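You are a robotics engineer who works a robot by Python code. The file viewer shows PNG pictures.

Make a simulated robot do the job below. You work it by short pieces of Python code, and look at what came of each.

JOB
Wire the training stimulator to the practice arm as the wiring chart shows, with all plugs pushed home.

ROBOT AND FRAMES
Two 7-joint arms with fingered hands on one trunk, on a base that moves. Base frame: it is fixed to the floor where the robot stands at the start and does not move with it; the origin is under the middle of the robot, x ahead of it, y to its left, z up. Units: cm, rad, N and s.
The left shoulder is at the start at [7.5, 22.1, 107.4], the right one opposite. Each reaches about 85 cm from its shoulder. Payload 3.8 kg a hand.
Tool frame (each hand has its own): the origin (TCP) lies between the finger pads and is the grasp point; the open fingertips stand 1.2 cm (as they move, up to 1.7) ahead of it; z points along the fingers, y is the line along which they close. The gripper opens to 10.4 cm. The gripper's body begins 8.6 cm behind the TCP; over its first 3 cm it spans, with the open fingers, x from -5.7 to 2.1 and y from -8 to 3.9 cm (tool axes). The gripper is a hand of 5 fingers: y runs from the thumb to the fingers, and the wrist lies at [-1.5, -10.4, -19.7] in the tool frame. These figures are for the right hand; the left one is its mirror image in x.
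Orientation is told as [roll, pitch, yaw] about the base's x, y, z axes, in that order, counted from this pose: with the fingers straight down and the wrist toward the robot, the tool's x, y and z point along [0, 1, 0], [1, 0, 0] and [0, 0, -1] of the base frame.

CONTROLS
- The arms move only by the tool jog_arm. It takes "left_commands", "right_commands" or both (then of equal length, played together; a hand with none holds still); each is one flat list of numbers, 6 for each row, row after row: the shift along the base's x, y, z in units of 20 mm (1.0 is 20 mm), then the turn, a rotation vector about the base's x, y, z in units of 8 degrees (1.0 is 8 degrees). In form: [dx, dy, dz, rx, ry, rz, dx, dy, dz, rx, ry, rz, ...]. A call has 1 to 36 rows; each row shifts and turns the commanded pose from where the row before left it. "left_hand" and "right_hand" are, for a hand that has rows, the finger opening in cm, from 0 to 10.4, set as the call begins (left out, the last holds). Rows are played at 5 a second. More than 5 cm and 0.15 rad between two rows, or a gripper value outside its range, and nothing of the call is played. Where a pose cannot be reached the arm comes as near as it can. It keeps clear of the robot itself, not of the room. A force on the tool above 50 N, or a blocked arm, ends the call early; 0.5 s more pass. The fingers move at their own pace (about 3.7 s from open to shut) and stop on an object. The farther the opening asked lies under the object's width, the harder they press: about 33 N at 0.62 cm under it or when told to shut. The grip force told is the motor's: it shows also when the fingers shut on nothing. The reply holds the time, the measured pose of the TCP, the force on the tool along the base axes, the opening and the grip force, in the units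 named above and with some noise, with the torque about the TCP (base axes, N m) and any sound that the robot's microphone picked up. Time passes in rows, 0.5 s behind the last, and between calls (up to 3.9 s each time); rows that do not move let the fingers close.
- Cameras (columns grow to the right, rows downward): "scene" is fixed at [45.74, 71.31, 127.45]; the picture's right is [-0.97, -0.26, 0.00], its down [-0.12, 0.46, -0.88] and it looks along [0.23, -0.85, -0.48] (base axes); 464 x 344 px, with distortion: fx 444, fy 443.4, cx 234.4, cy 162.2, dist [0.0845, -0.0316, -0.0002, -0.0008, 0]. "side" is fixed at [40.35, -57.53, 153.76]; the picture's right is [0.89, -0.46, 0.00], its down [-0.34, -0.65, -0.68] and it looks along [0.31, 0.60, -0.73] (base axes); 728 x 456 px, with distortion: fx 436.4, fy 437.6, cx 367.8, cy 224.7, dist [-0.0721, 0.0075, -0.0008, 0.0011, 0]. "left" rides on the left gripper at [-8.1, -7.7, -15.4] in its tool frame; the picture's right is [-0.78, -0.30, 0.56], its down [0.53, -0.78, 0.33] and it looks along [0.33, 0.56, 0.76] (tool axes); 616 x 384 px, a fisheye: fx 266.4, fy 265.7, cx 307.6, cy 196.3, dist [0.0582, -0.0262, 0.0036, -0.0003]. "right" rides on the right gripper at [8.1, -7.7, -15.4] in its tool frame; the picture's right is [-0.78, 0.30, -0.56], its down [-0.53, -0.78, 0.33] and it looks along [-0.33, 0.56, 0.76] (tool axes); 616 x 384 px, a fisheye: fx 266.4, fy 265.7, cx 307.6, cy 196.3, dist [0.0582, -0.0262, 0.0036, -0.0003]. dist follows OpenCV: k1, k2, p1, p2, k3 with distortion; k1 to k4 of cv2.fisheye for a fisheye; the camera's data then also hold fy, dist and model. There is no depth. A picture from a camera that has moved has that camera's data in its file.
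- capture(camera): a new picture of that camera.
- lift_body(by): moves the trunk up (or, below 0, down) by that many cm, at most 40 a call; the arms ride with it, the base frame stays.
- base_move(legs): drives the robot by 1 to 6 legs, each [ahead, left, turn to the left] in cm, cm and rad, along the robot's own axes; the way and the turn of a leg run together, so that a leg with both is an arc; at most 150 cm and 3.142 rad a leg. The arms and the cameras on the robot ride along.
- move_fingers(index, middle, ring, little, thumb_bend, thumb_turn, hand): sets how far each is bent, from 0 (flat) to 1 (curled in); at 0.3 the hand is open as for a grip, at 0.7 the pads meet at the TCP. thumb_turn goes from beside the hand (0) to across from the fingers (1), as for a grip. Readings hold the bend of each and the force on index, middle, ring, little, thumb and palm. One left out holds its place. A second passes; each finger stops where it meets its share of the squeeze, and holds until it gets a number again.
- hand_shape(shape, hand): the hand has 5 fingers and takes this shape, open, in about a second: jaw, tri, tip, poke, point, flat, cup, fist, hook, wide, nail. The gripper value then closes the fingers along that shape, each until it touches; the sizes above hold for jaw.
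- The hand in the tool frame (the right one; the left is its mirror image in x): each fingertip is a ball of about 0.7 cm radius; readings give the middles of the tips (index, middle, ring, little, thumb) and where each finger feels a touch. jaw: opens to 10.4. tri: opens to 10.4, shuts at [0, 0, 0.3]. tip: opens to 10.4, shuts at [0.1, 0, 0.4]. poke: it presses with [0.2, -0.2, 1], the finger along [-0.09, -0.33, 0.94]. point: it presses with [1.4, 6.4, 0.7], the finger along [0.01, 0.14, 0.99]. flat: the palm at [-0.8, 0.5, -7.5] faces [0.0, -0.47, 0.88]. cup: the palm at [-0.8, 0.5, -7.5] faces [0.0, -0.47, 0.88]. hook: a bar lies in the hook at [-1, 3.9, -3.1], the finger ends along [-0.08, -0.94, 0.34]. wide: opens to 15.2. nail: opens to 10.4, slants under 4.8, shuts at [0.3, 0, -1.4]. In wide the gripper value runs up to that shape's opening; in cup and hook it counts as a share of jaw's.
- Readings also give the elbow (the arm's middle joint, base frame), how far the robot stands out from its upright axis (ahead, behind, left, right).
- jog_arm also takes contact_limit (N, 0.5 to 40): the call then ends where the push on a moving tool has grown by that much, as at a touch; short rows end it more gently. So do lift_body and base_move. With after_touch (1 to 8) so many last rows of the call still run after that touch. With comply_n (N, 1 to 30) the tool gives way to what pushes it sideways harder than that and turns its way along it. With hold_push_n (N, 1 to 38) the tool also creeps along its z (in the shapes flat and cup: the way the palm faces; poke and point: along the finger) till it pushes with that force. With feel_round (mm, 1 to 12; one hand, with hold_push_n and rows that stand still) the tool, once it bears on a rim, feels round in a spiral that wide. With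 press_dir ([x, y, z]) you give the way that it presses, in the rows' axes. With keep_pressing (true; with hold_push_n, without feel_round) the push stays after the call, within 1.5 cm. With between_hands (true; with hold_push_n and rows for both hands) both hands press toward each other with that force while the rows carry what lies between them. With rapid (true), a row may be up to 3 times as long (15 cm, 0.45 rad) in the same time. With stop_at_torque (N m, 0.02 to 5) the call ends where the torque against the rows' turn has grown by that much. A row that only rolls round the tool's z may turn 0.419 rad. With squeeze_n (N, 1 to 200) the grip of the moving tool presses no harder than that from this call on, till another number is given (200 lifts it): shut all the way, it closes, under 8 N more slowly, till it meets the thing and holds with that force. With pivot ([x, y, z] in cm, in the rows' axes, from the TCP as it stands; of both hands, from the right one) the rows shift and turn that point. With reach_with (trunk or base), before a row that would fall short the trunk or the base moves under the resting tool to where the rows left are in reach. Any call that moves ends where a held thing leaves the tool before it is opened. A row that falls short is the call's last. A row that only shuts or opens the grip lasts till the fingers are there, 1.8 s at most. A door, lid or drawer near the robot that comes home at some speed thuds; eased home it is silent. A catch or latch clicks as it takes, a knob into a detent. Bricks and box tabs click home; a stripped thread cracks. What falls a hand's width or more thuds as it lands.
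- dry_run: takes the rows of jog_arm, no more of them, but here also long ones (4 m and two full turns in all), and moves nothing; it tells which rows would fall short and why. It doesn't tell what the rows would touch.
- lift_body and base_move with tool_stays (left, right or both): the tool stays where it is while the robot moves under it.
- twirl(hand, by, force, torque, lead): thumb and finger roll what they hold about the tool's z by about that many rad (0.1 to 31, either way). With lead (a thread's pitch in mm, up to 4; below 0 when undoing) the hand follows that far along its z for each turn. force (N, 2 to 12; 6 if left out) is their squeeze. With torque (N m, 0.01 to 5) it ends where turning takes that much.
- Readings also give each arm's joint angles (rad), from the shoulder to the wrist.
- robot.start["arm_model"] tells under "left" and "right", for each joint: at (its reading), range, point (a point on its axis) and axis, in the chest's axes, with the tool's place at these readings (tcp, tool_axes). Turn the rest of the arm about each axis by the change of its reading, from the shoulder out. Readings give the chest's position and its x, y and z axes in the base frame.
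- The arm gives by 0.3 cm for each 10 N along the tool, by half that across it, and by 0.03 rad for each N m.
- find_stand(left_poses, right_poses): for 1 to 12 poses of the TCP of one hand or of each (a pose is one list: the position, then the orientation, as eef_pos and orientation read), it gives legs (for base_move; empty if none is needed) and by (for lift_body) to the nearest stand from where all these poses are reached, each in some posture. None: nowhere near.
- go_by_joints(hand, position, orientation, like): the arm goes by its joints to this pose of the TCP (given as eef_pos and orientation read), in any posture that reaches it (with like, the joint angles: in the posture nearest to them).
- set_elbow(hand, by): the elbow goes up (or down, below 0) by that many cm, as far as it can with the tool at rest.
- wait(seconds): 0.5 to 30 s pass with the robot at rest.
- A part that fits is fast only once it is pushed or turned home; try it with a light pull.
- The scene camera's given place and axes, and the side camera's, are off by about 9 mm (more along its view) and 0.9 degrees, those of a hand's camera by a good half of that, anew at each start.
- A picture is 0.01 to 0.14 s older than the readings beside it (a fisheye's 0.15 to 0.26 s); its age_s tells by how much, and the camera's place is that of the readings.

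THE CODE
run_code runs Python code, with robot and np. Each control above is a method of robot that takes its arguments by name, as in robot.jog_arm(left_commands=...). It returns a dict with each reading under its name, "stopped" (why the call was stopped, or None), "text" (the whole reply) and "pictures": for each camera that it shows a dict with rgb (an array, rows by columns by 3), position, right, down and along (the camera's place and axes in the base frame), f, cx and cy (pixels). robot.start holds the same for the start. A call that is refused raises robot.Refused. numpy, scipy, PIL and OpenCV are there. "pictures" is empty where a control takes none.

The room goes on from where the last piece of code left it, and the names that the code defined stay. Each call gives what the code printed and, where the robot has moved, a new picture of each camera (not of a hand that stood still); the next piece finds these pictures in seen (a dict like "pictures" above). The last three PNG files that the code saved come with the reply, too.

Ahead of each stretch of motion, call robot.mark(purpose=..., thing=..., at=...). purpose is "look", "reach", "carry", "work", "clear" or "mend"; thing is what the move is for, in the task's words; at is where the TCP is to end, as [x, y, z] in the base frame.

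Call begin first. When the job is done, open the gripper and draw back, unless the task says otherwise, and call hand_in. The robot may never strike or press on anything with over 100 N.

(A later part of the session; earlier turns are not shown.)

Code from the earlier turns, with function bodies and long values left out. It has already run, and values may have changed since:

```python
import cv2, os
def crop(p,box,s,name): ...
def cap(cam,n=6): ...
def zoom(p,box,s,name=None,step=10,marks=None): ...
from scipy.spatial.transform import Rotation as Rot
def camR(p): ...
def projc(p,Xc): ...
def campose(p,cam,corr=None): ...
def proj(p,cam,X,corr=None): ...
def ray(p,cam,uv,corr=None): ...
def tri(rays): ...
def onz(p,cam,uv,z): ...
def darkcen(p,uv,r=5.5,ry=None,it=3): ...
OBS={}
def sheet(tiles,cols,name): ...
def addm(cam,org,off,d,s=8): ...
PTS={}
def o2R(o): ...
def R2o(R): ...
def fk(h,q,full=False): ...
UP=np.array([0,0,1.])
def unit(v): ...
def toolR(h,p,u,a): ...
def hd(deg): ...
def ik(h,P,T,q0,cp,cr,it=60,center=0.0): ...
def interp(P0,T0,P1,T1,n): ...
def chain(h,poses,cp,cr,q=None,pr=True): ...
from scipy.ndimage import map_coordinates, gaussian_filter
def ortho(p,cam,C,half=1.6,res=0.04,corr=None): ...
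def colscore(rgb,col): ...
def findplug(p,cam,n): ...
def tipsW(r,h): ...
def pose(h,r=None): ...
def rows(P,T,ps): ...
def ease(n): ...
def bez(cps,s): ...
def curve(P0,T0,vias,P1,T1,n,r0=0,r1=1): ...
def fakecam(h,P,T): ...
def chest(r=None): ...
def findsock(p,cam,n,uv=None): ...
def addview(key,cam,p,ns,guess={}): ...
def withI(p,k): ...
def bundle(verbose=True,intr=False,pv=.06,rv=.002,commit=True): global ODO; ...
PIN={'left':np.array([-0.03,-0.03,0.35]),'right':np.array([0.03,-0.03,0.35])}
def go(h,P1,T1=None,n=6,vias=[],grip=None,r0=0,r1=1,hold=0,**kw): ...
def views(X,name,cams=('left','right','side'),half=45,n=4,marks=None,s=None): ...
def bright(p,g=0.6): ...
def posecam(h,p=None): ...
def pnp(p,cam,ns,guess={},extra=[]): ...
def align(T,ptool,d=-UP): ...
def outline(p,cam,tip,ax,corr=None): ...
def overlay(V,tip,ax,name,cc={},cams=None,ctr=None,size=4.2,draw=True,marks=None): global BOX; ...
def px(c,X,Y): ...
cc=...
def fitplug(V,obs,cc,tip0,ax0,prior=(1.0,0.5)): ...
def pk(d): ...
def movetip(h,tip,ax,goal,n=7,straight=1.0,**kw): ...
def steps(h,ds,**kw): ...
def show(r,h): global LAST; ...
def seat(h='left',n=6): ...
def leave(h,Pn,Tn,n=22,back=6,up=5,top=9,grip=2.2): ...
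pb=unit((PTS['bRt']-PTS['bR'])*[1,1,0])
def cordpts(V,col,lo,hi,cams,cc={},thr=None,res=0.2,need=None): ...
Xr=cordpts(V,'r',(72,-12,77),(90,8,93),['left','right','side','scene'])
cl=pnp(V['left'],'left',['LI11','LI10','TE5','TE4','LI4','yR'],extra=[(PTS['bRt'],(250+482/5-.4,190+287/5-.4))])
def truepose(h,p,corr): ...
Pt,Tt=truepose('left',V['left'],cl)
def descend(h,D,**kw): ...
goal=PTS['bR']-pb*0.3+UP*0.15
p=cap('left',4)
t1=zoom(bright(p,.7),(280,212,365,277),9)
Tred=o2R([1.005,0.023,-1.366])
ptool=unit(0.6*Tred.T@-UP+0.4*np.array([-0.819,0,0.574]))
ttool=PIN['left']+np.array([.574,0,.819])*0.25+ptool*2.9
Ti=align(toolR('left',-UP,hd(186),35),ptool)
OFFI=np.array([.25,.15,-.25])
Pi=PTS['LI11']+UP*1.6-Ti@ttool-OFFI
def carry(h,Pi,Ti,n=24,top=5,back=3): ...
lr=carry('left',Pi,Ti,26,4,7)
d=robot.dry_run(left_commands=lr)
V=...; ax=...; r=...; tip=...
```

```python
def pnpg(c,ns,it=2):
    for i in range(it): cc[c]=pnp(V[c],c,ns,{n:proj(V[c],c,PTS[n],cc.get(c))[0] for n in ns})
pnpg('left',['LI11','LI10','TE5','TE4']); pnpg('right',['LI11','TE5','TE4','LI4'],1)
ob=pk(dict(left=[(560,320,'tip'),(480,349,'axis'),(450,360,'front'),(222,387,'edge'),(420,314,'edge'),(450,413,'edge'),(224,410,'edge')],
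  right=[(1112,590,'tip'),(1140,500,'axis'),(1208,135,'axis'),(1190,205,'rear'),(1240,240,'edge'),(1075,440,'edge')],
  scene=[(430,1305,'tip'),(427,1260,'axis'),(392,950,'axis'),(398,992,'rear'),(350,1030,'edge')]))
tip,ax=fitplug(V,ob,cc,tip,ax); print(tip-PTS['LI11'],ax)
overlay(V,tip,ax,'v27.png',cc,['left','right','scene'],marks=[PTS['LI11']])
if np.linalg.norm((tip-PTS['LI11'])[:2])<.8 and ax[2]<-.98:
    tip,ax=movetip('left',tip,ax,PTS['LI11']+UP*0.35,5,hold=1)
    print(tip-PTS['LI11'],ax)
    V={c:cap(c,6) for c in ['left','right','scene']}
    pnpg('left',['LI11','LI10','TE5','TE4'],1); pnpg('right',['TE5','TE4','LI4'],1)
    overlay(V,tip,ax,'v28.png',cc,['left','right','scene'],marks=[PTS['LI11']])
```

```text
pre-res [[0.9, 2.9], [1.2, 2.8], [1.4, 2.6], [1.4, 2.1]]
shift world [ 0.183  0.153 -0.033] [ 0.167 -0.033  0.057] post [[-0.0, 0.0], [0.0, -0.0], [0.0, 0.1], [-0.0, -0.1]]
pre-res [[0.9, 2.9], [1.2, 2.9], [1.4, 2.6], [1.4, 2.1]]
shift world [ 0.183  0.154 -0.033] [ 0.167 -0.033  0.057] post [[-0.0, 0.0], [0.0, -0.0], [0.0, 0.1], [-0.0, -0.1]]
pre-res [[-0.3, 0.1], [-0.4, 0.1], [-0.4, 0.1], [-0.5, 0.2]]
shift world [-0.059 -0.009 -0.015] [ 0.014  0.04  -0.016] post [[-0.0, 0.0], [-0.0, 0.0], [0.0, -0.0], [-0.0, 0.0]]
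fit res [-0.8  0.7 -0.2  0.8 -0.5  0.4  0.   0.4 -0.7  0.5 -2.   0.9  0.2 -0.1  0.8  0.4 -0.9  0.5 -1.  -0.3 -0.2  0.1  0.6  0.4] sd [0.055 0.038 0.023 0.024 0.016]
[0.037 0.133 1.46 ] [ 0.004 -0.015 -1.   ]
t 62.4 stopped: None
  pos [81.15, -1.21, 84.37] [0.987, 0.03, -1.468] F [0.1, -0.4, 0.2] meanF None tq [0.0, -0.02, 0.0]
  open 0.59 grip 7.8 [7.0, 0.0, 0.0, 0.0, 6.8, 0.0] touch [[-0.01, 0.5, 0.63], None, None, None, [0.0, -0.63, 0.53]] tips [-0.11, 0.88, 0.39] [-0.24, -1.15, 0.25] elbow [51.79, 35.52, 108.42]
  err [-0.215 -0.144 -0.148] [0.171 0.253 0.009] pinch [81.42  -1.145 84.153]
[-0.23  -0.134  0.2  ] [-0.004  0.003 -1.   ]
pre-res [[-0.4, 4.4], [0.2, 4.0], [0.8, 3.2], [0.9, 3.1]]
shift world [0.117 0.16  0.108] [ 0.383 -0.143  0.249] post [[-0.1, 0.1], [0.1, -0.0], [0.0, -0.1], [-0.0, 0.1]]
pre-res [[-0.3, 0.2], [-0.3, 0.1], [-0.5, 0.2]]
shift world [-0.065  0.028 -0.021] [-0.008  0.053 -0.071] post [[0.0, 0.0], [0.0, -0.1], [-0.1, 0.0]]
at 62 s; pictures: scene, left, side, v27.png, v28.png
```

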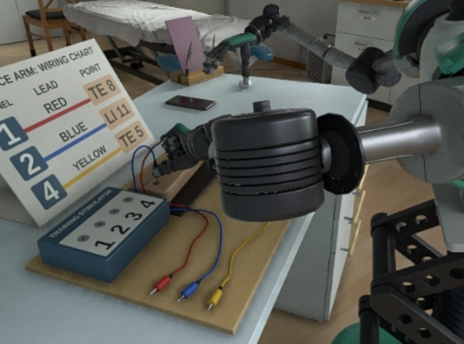

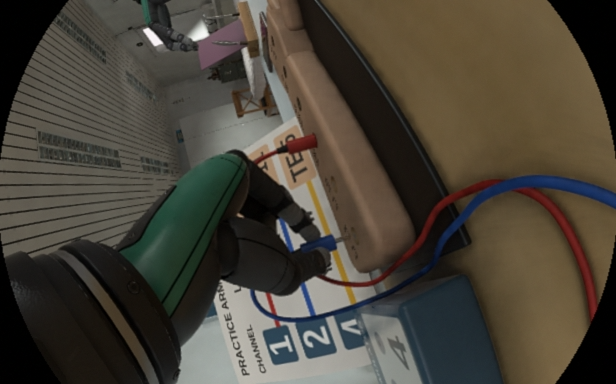

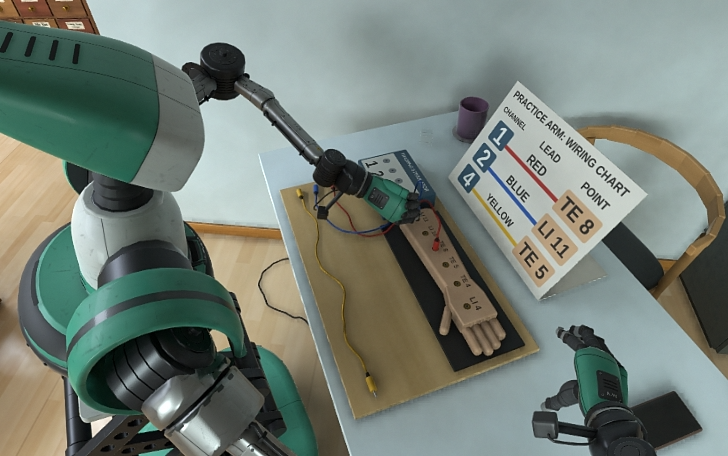

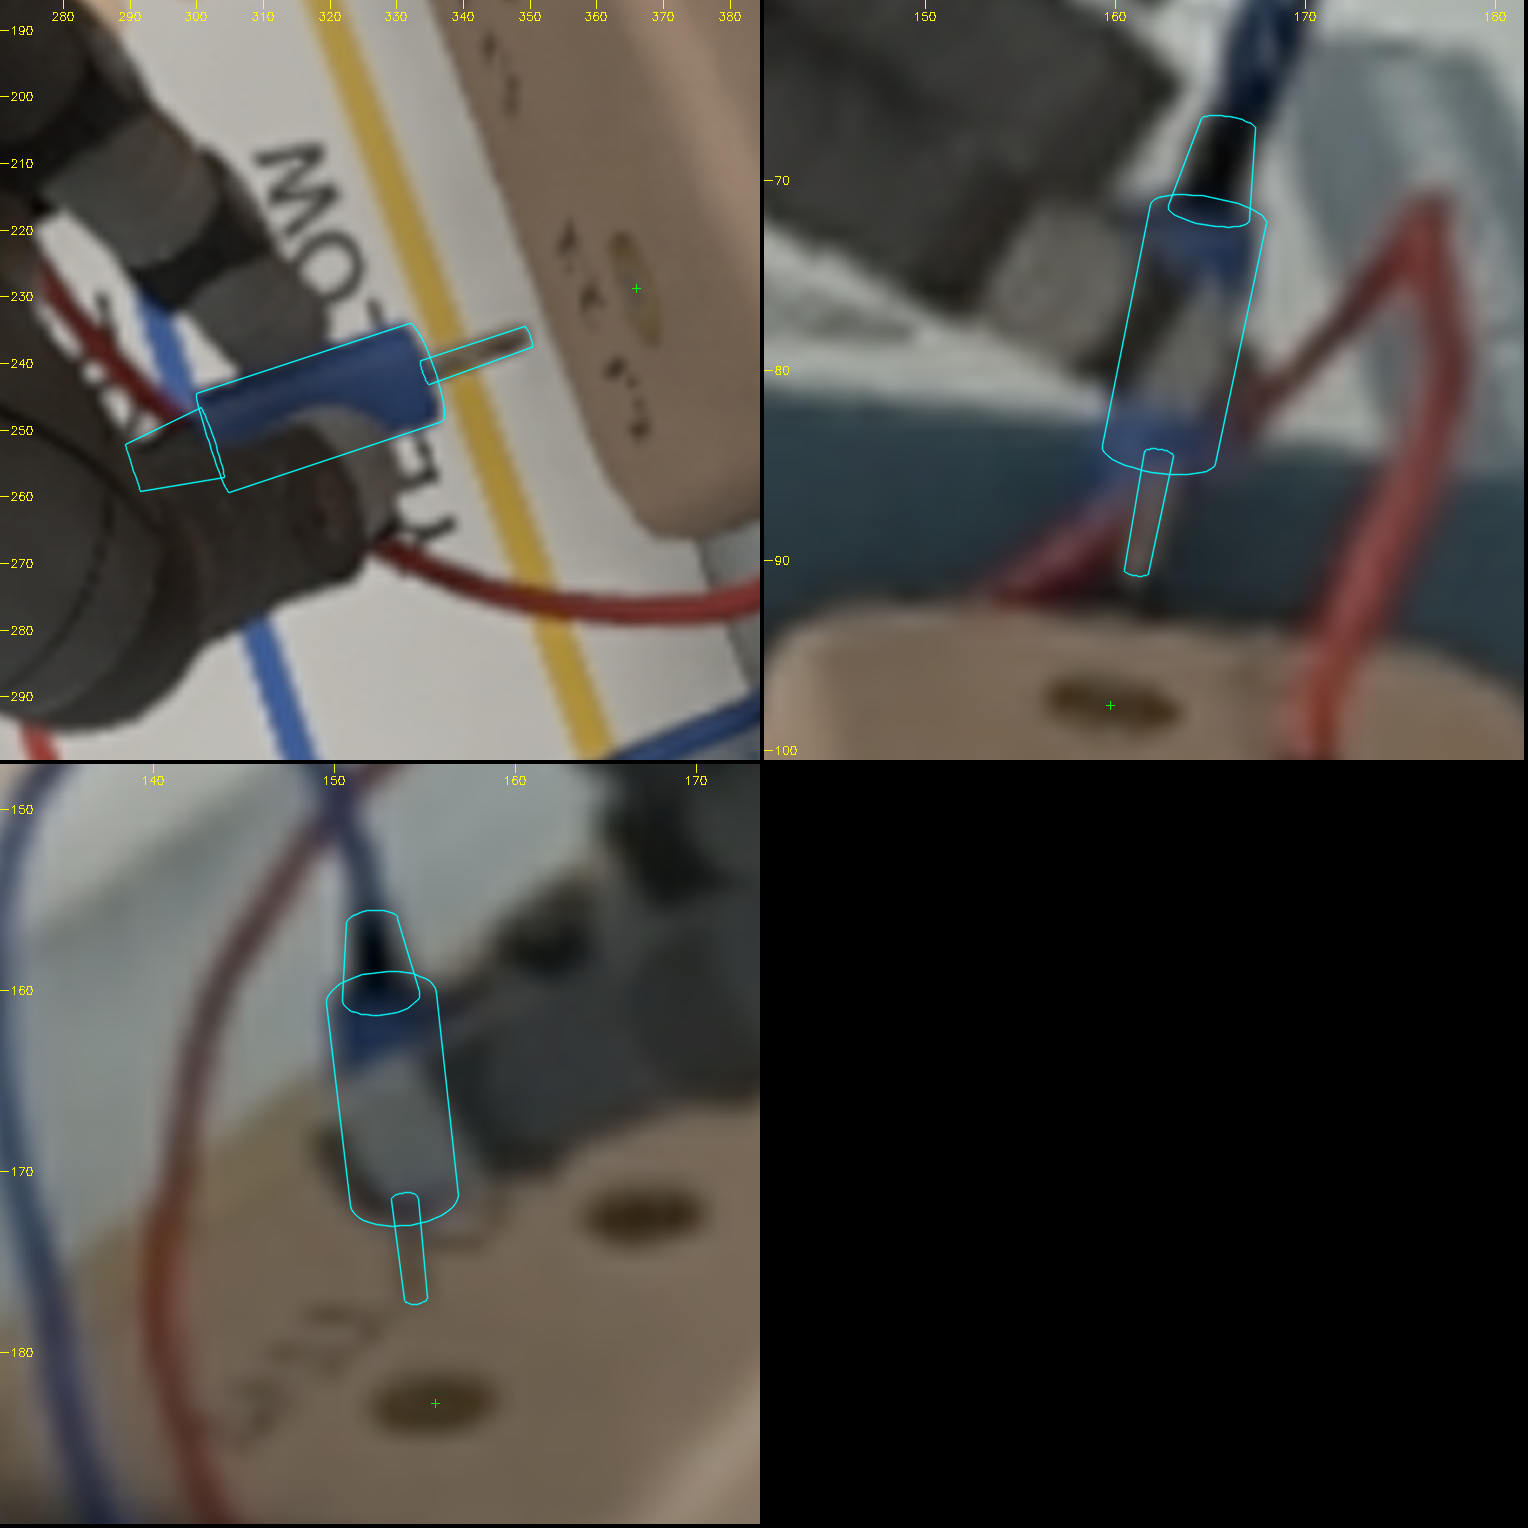

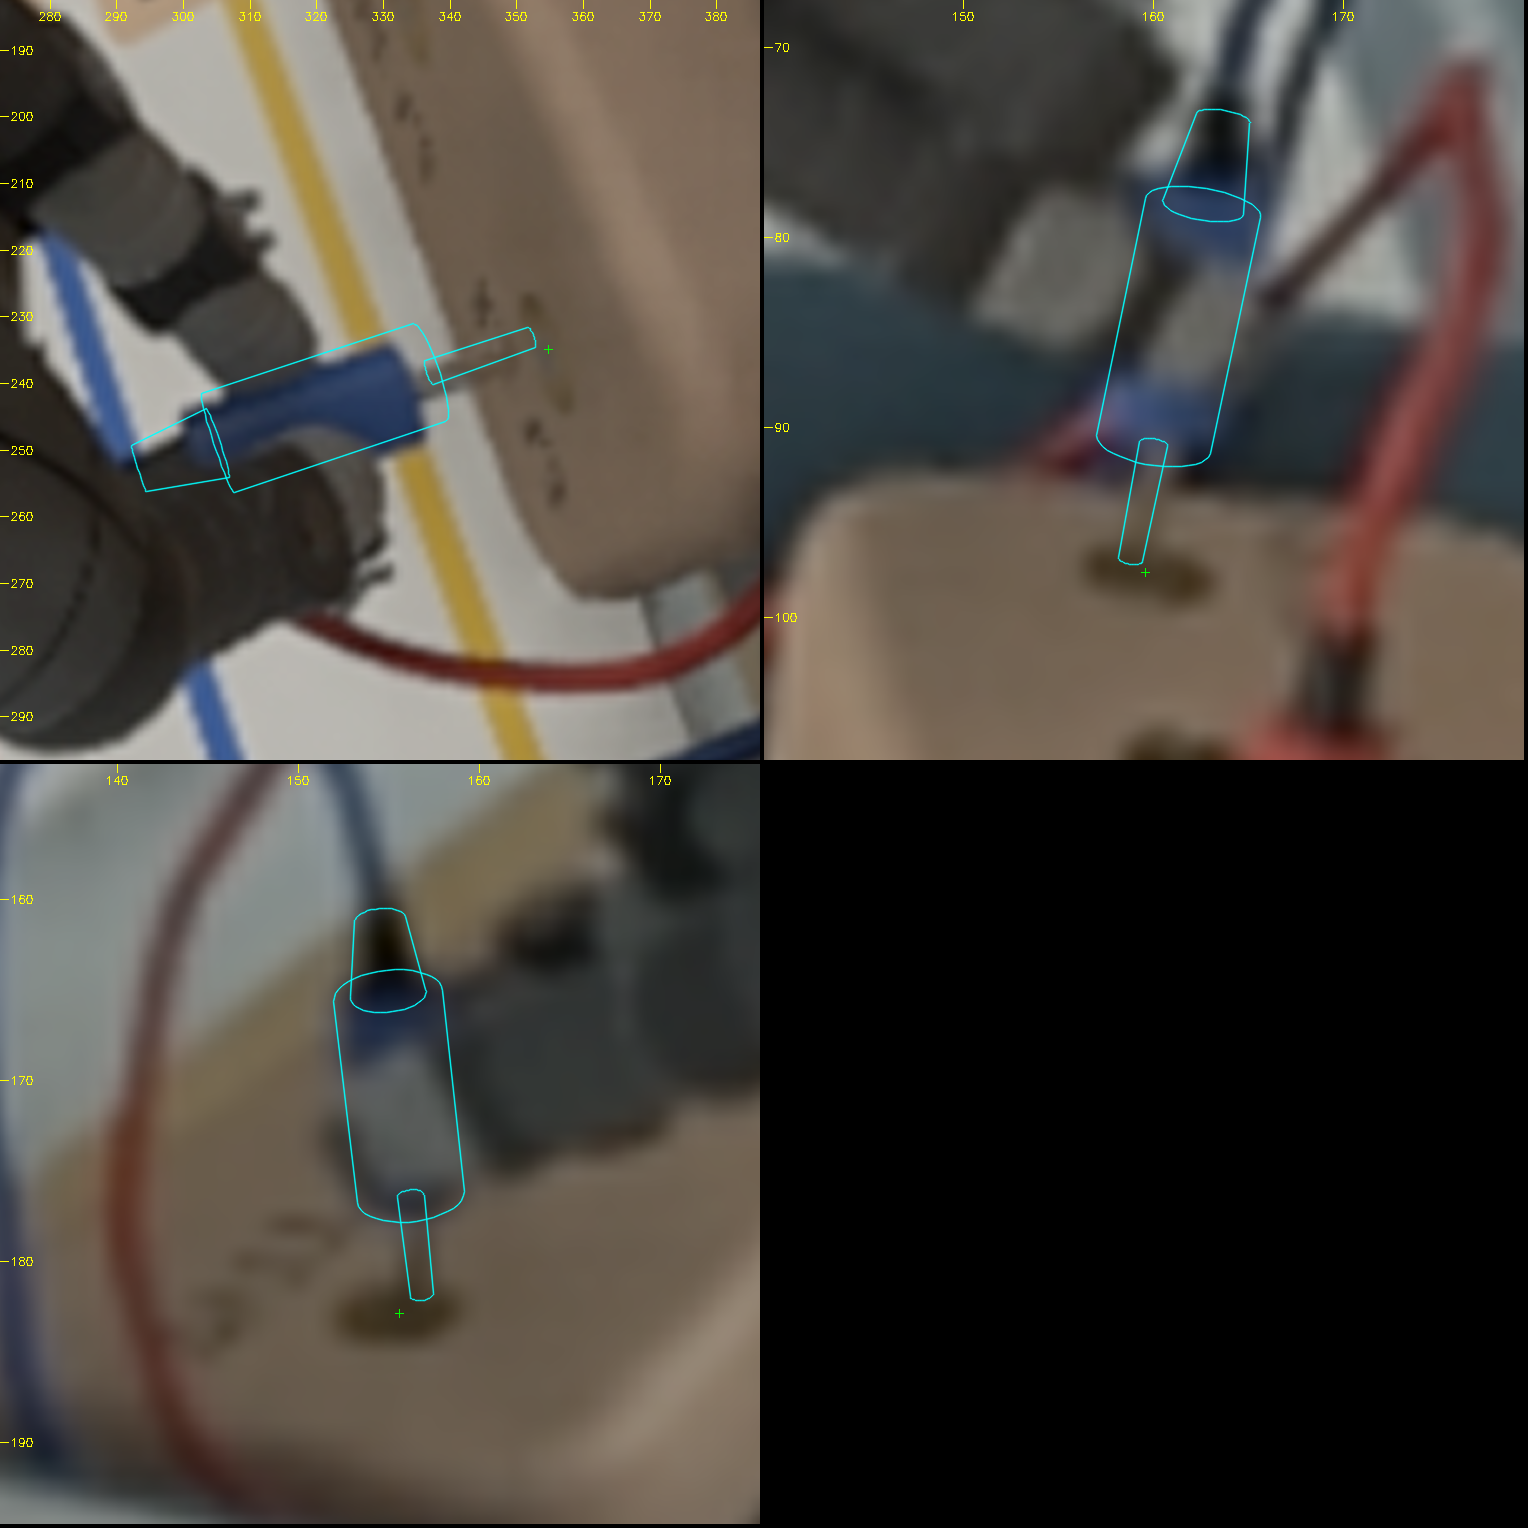

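```python
ob=pk(dict(left=[(518,354,'tip'),(411,393,'front'),(185,414,'edge'),(385,346,'edge'),(410,448,'edge')],
  right=[(1152,470,'axis'),(1222,120,'axis'),(1210,180,'rear'),(1262,230,'edge'),(1103,400,'edge')],
  scene=[(412,1250,'axis'),(380,940,'axis'),(385,983,'rear')]))
tip,ax=fitplug(V,ob,cc,tip,ax); e=PTS['LI11']-tip; print(-e,ax)
robot.mark(purpose='work',thing='blue lead plug into point LI 11',at=(pose('left')[0]+e-UP*1.3).tolist())
d=steps('left',[(e[0]*.7,e[1]*.7,-0.03),(e[0]*.3,e[1]*.3,-0.1)]+[(0,0,(e[2]-0.95)/8)]*8+[(0,0,0)]*3,contact_limit=8,squeeze_n=20)
HIST=[seat()]; sheet(HIST,2,'v29.png')
```

```text
fit res [-0.4  0.7  0.8 -0.7  0.1  0.1 -0.6  0.5  0.2 -0.3 -0.  -0.6  0.1  0.6  0.6 -0.7 -0.4] sd [0.074 0.044 0.026 0.027 0.021]
[-0.2    0.025  0.445] [-0.001  0.012 -1.   ]
t 65.2 stopped: None
  pos [81.22, -1.25, 83.16] [0.991, 0.028, -1.47] F [-1.6, 0.2, 5.2] meanF [-1.17, -0.52, 4.96] tq [-0.01, 0.0, 0.01]
  open 0.33 grip 19.9 [16.9, 0.0, 0.1, 0.1, 16.7, 0.0] touch [[-0.05, 0.43, 0.47], None, None, None, [0.13, -0.61, 0.41]] tips [-0.21, 0.75, 0.31] [0.05, -0.99, 0.3] elbow [52.01, 35.17, 107.32]
  moved [ 0.07 -0.04 -1.21]
at 65 s; pictures: scene, left, side, v29.png
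```

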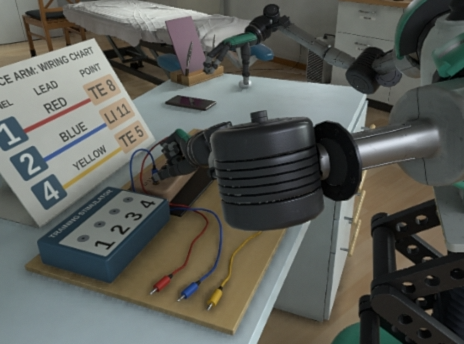

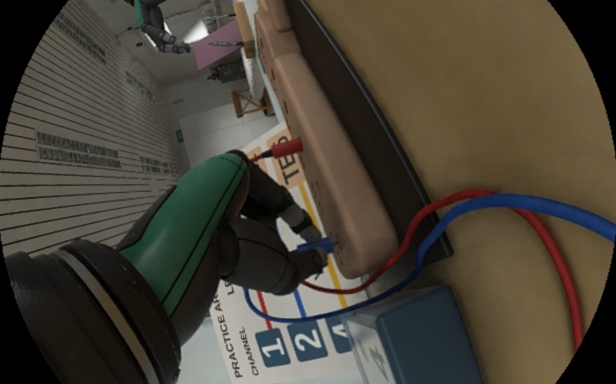

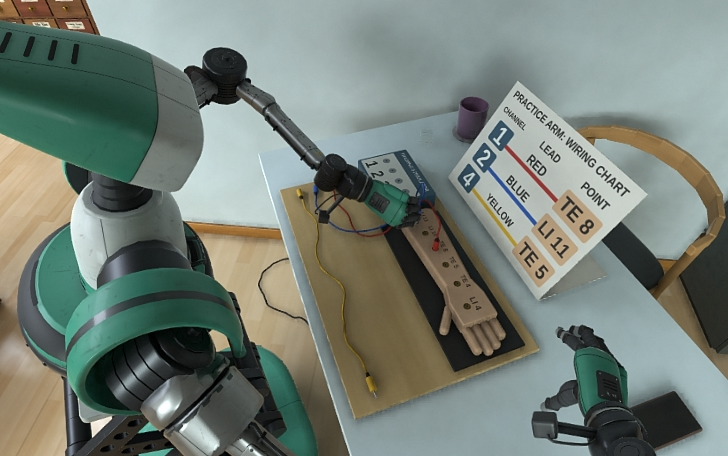

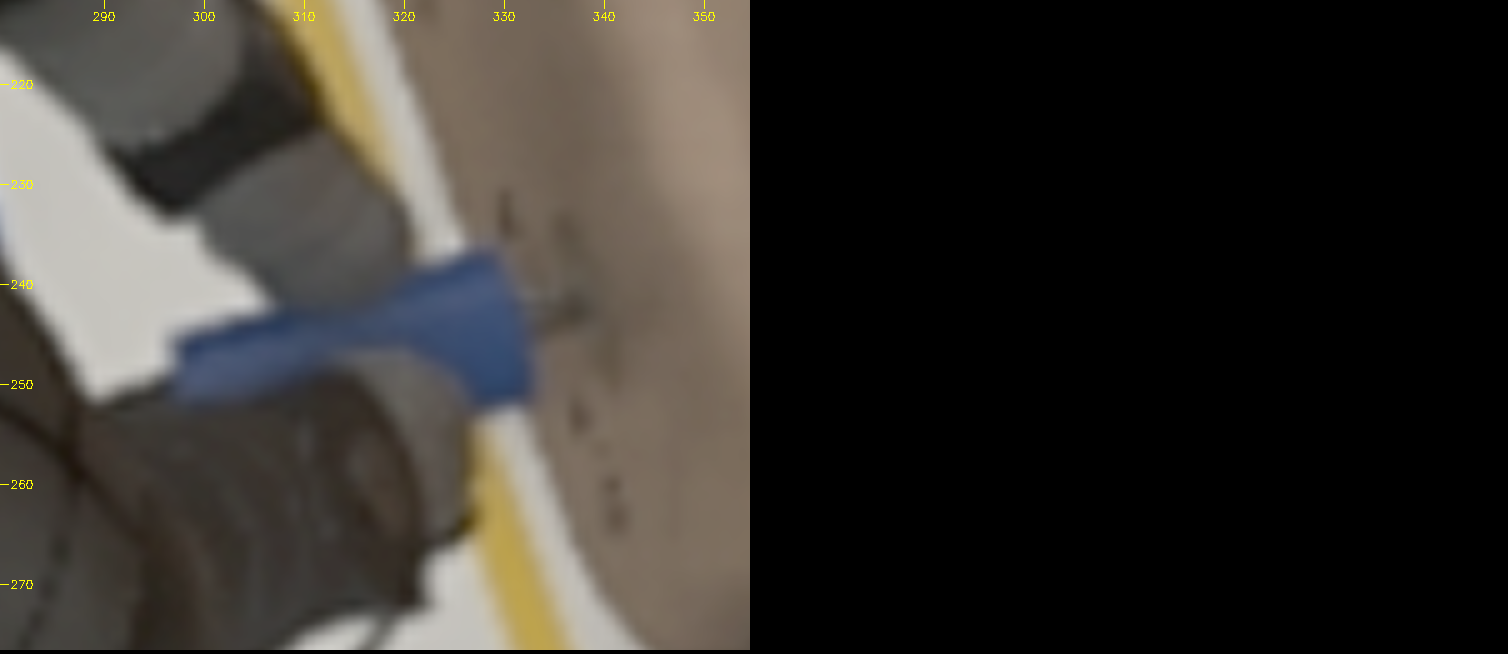

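```python
d=steps('left',[(-0.15/7,-0.02/7,-1.25/7)]*7+[(0,0,0)]*2,contact_limit=17)
HIST.append(seat()); sheet(HIST,2,'v30.png')
```

```text
t 67.2 stopped: None
  pos [81.05, -1.21, 82.56] [0.999, 0.028, -1.469] F [-2.1, 1.8, 13.5] meanF [-2.06, 1.46, 13.88] tq [0.0, -0.03, 0.02]
  open 0.32 grip 20.0 [15.6, 0.1, 0.1, 0.0, 18.2, 0.1] touch [[-0.03, 0.36, 0.49], None, None, None, [0.13, -0.6, 0.39]] tips [-0.17, 0.82, 0.38] [0.05, -0.99, 0.3] elbow [51.99, 35.37, 105.94]
 * heard: snap
  moved [-0.17  0.04 -0.6 ]
at 67 s; pictures: scene, left, side, v30.png
```

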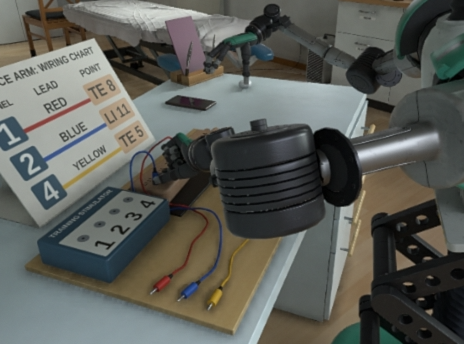

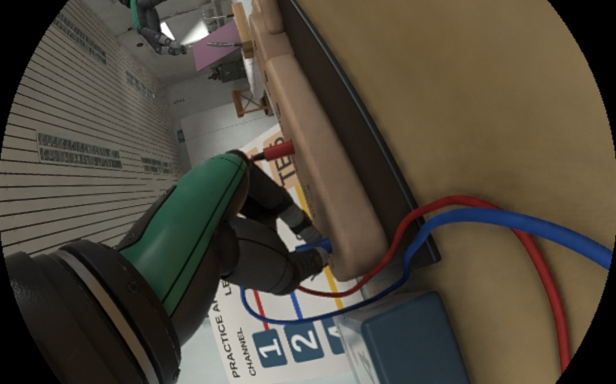

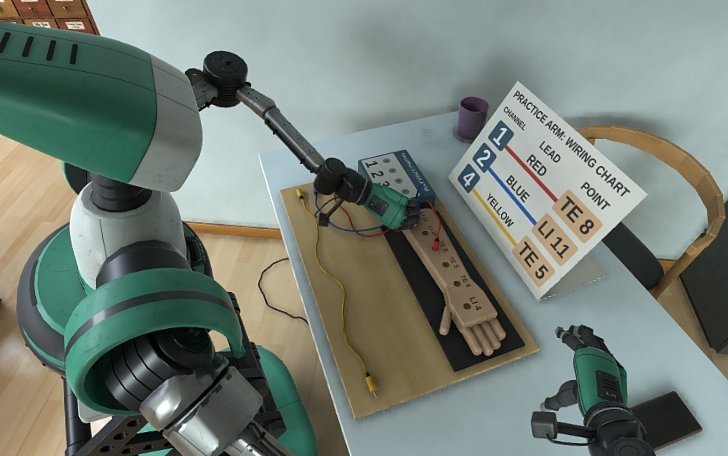

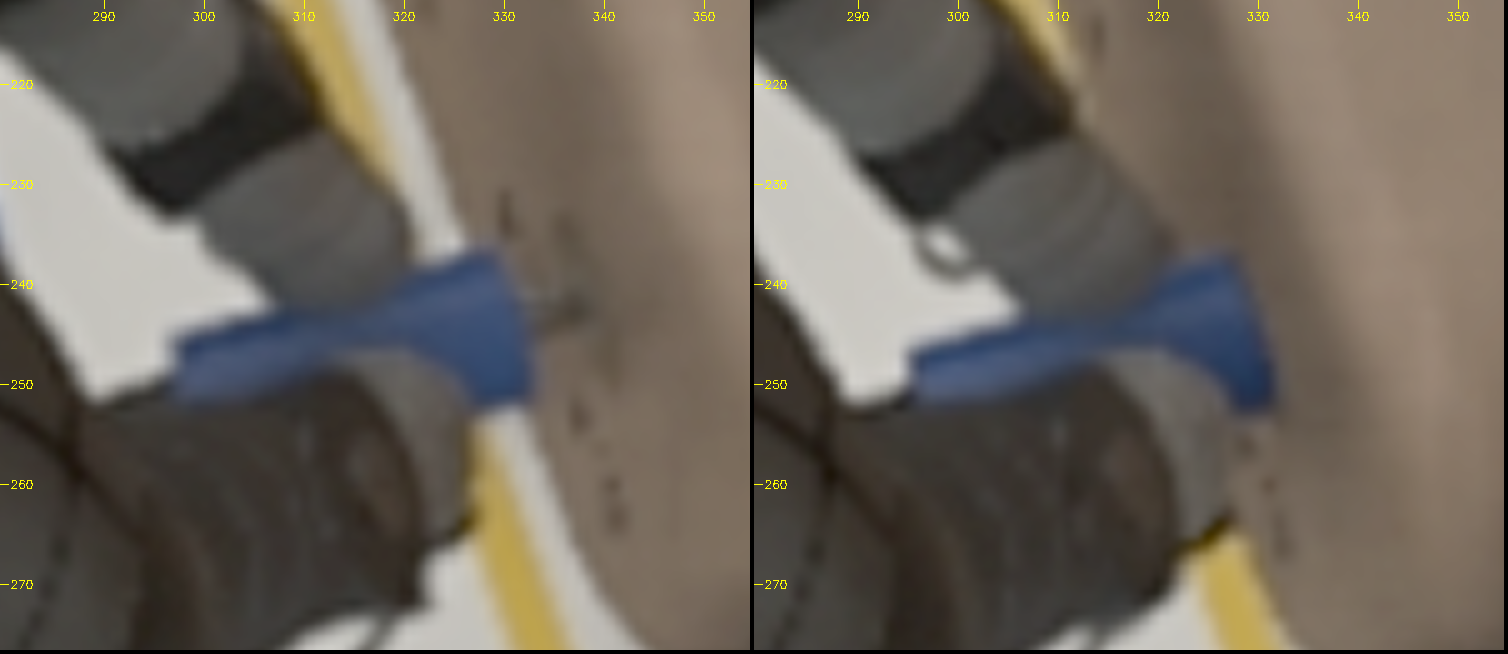

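```python
d=steps('left',[(0.015,0,0.24)]*6+[(0,0,0)]*2)
HIST=[HIST[-1],seat()]; sheet(HIST,2,'v31.png')
Vs=cap('side',4); print(findplug(Vs,'side','yR'),OBS[('side','yR')])
```

```text
t 68.9 stopped: None
  pos [81.02, -1.25, 82.8] [0.98, 0.031, -1.471] F [-5.8, -0.2, -4.3] meanF [-6.09, 0.07, -4.06] tq [0.04, 0.06, -0.01]
  open 0.37 grip 20.1 [14.0, 0.0, 0.0, 0.1, 15.3, 0.0] touch [[0.05, 0.17, 0.62], None, None, None, [-0.34, -0.45, 0.67]] tips [-0.18, 0.25, 0.29] [-0.73, -0.51, 0.07] elbow [52.03, 35.07, 107.21]
  moved [-0.03 -0.04  0.24]
(array([370.228, 384.016]), array([-0.101,  0.016,  0.   ]), np.float64(3.5677380952380946)) [370.938 383.562]
at 69 s; pictures: scene, left, side, v31.png
```

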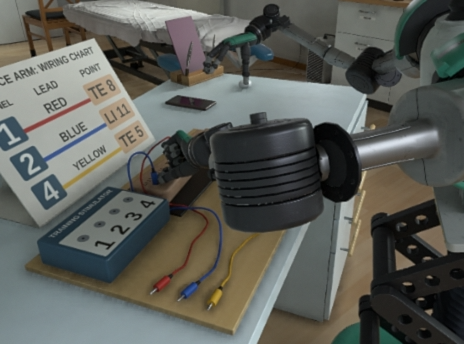

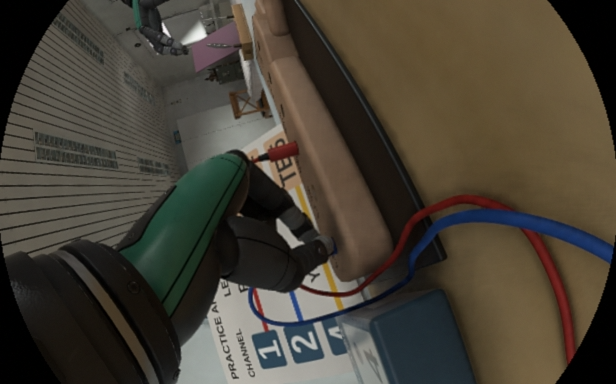

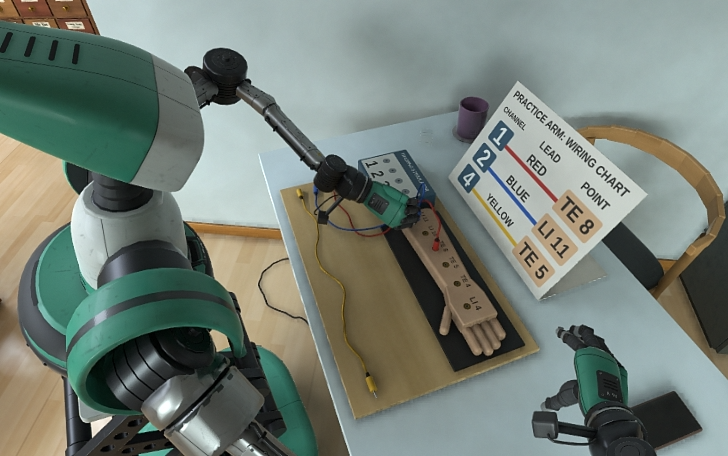

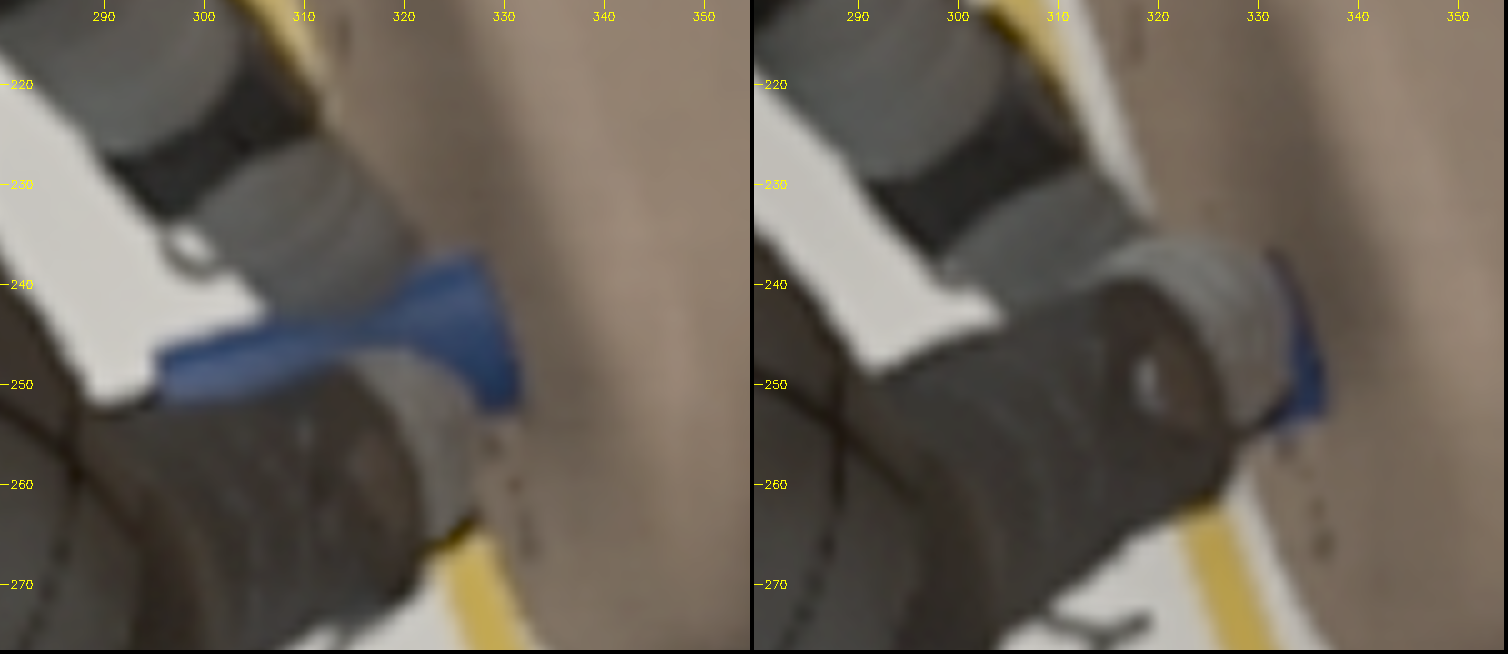

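```python
py_=unit((PTS['yRt']-PTS['yR'])*[1,1,0]); Tp=toolR('left',py_,UP,35)
OFFP=np.array([-0.05,-0.05,-0.35])
G=PTS['yR']-py_*0.45+UP*0.2-OFFP-Tp@PIN['left']
lr=leave('left',G+UP*2.2,Tp,n=25,back=9,up=6); d=robot.dry_run(left_commands=lr); print(d['text'])
if 'every row is in reach' in d['text']:
    robot.mark(purpose='reach',thing='yellow lead, plug for the practice arm',at=G.tolist())
    r=robot.jog_arm(left_commands=lr,left_hand=2.2); show(r,'left'); print(G)
    V={c:cap(c,5) for c in ['left','right','side','scene']}
    sheet([zoom(V['left'],(250,190,400,340),5),zoom(V['right'],(40,40,220,200),4.4),zoom(V['side'],(290,140,470,300),4.4),zoom(V['scene'],(80,120,260,320),4.4)],2,'v32.png')
```

```text
every row is in reach
left fingertips at the last pose, as now bent (base frame): [[55.6, -29.6, 80.6], [55.6, -25.3, 85.0], [55.6, -23.4, 84.7], [55.7, -22.1, 84.5], [54.7, -29.9, 81.1]]
t 77.0 stopped: None
  pos [55.38, -29.22, 80.65] [-0.602, 0.006, -0.115] F [0.4, 0.6, -0.7] meanF None tq [-0.02, 0.02, -0.03]
  open 2.03 grip 0.1 [0.0, 0.0, 0.0, 0.1, 0.0, 0.0] touch None tips [0.08, 2.1, 0.42] [0.01, -1.94, 0.25] elbow [53.89, 16.29, 91.98]
[ 55.014 -29.282  78.25 ]
at 77 s; pictures: scene, left, side, v32.png
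```

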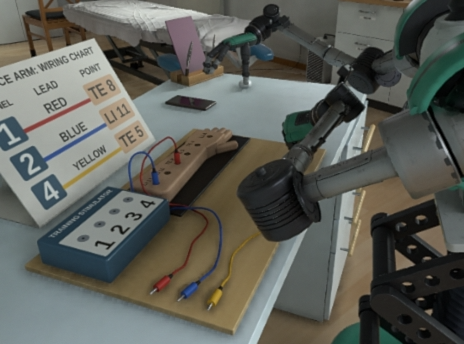

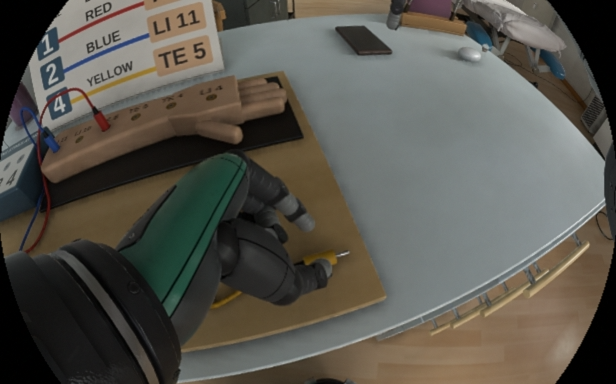

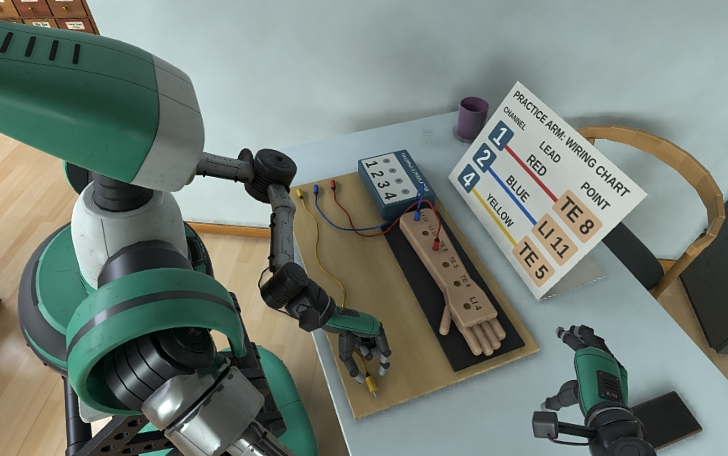

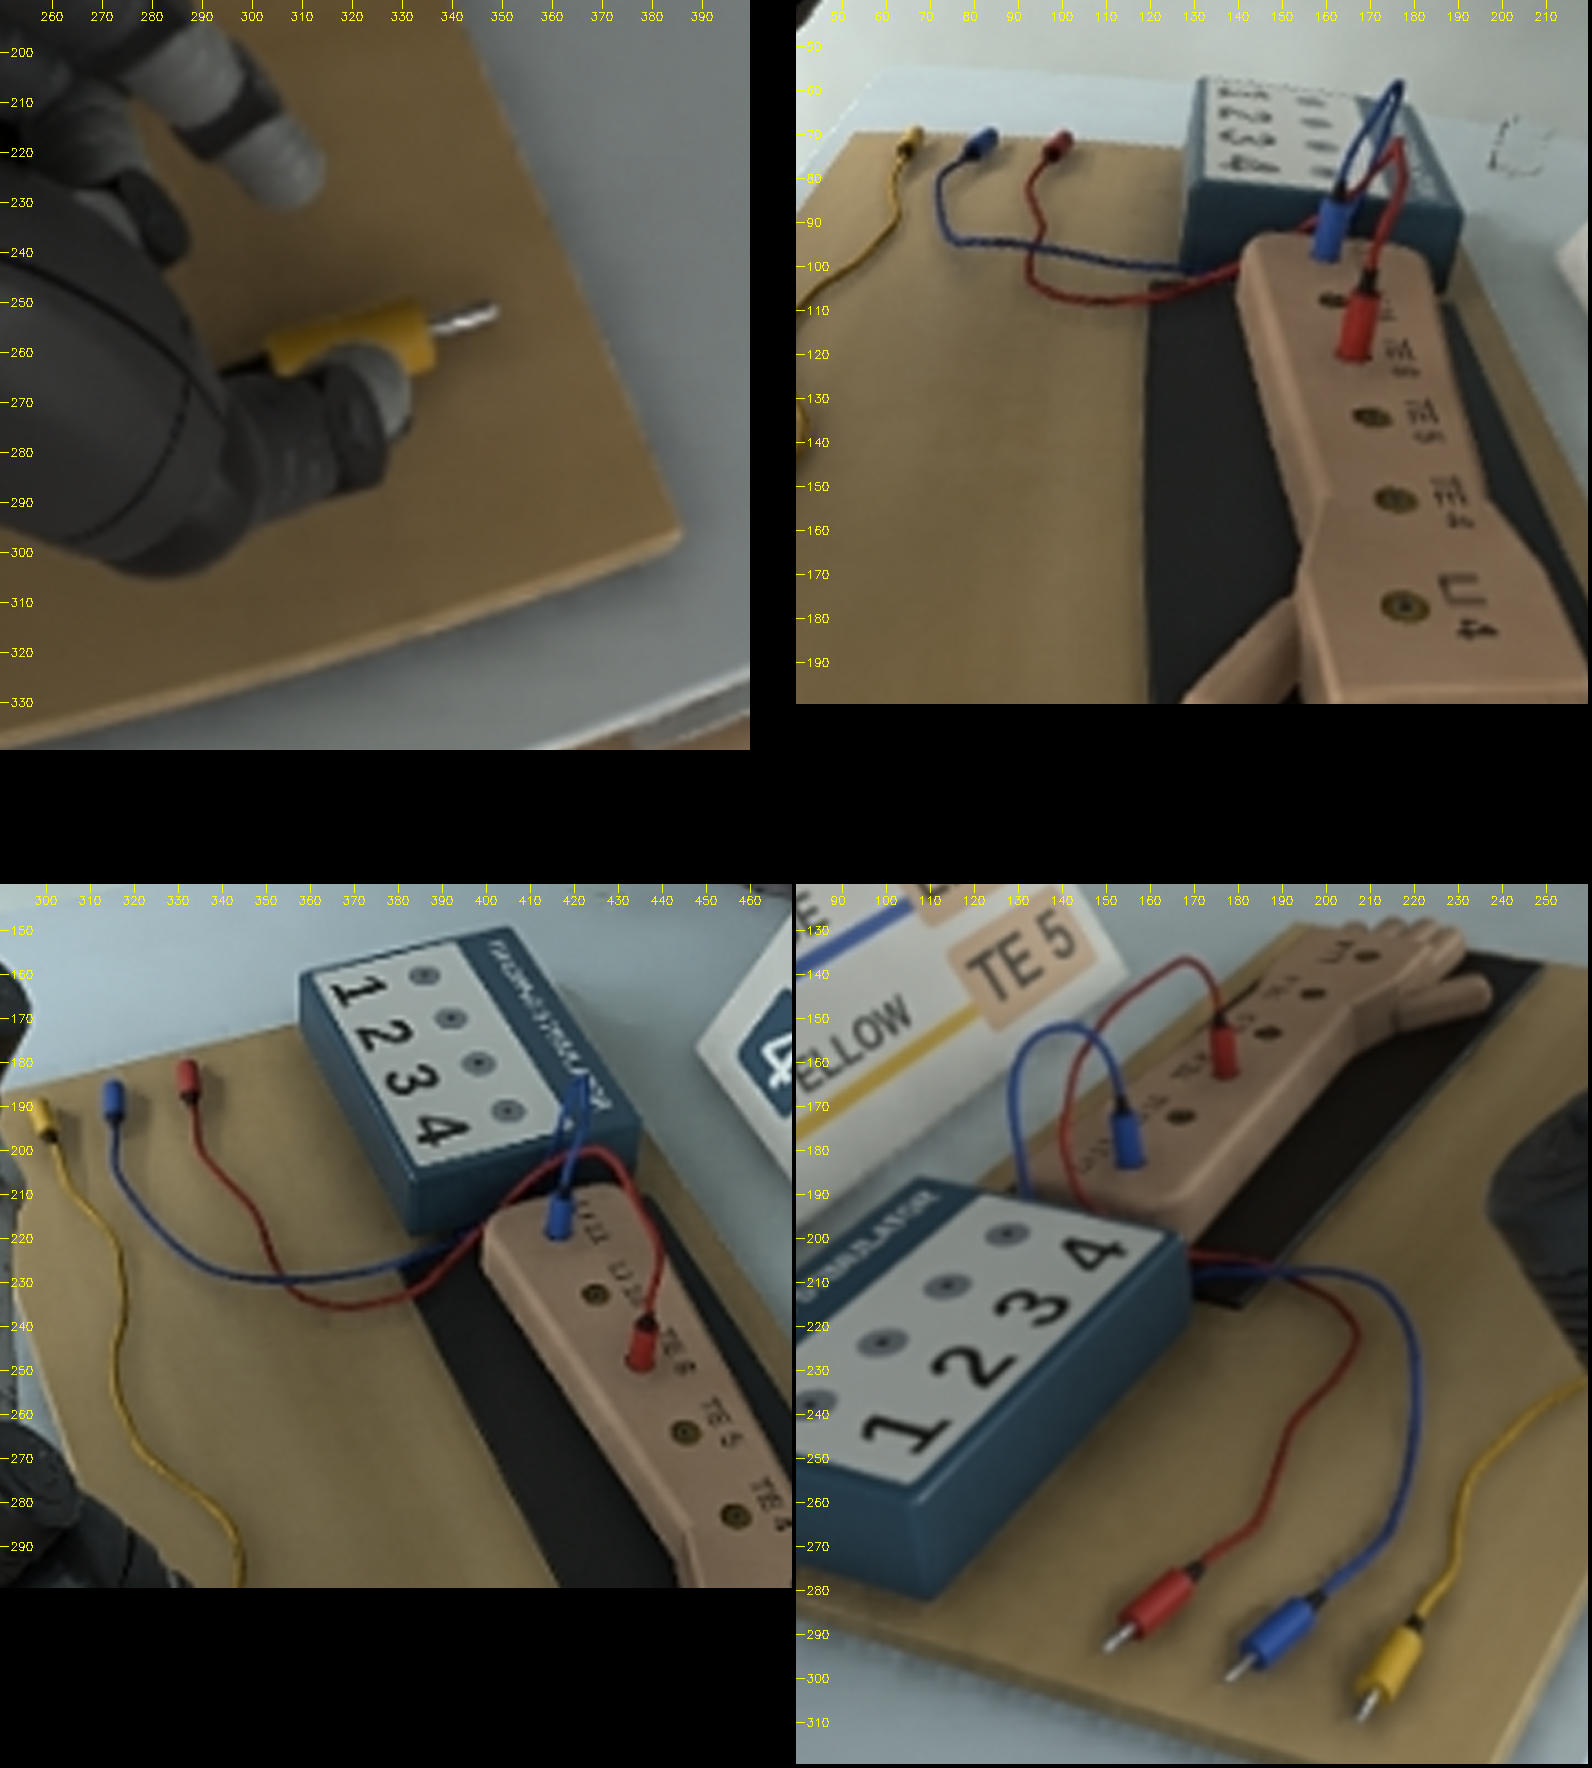

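```python
cl=pnp(V['left'],'left',['LI10','TE5','TE4','LI4'],extra=[(PTS['yR']+py_*2.65,(349.4,251.8))])
Pt,Tt=truepose('left',V['left'],cl)
def onzc(p,cam,uv,z,corr):
    t,v=ray(p,cam,uv,corr); return t+v*(z-t[2])/v[2]
tp=onzc(V['left'],'left',(349.4,251.8),77.42,cl); fr=onzc(V['left'],'left',(334.8,256.6),77.42,cl); print(tp,fr,unit(tp-fr),py_)
goal=tp-py_*(2.6+0.45)+UP*0.2; print(goal,Pt+Tt@PIN['left'])
descend('left',goal-(Pt+Tt@PIN['left']),contact_limit=4)
V=views(PTS['yR'],'v33.png',cams=('left','side'))
```

```text
pre-res [[0.8, 1.0], [0.5, 0.8], [0.4, 0.6], [0.4, 0.5], [0.0, 0.4]]
shift world [-0.017  0.094 -0.106] [-0.278 -0.033 -0.038] post [[-0.0, 0.1], [-0.0, 0.0], [0.0, -0.1], [0.1, -0.1], [-0.1, 0.0]]
[ 54.545 -32.639  77.42 ] [ 54.673 -31.295  77.42 ] [-0.095 -0.995  0.   ] [-0.117 -0.993  0.   ]
[ 54.903 -29.61   77.62 ] [ 55.159 -29.501  80.302]
t 79.4 stopped: stopped in row 8 (left hand): the force on the tool changed by as much as was asked; the commanded pose now lies on the row's line, as far along as the tool got
  pos [54.99, -29.3, 78.33] [-0.602, 0.004, -0.115] F [-0.4, 0.1, -0.2] meanF None tq [-0.03, 0.01, 0.01]
  open 2.45 grip 0.3 [0.1, 0.0, 0.0, 0.1, 0.0, 0.0] touch None tips [-0.02, 1.95, 0.45] [0.01, -1.94, 0.25] elbow [53.13, 16.29, 90.93]
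  moved [-0.39 -0.08 -2.32]
at 79 s; pictures: scene, left, side, v33.png
```

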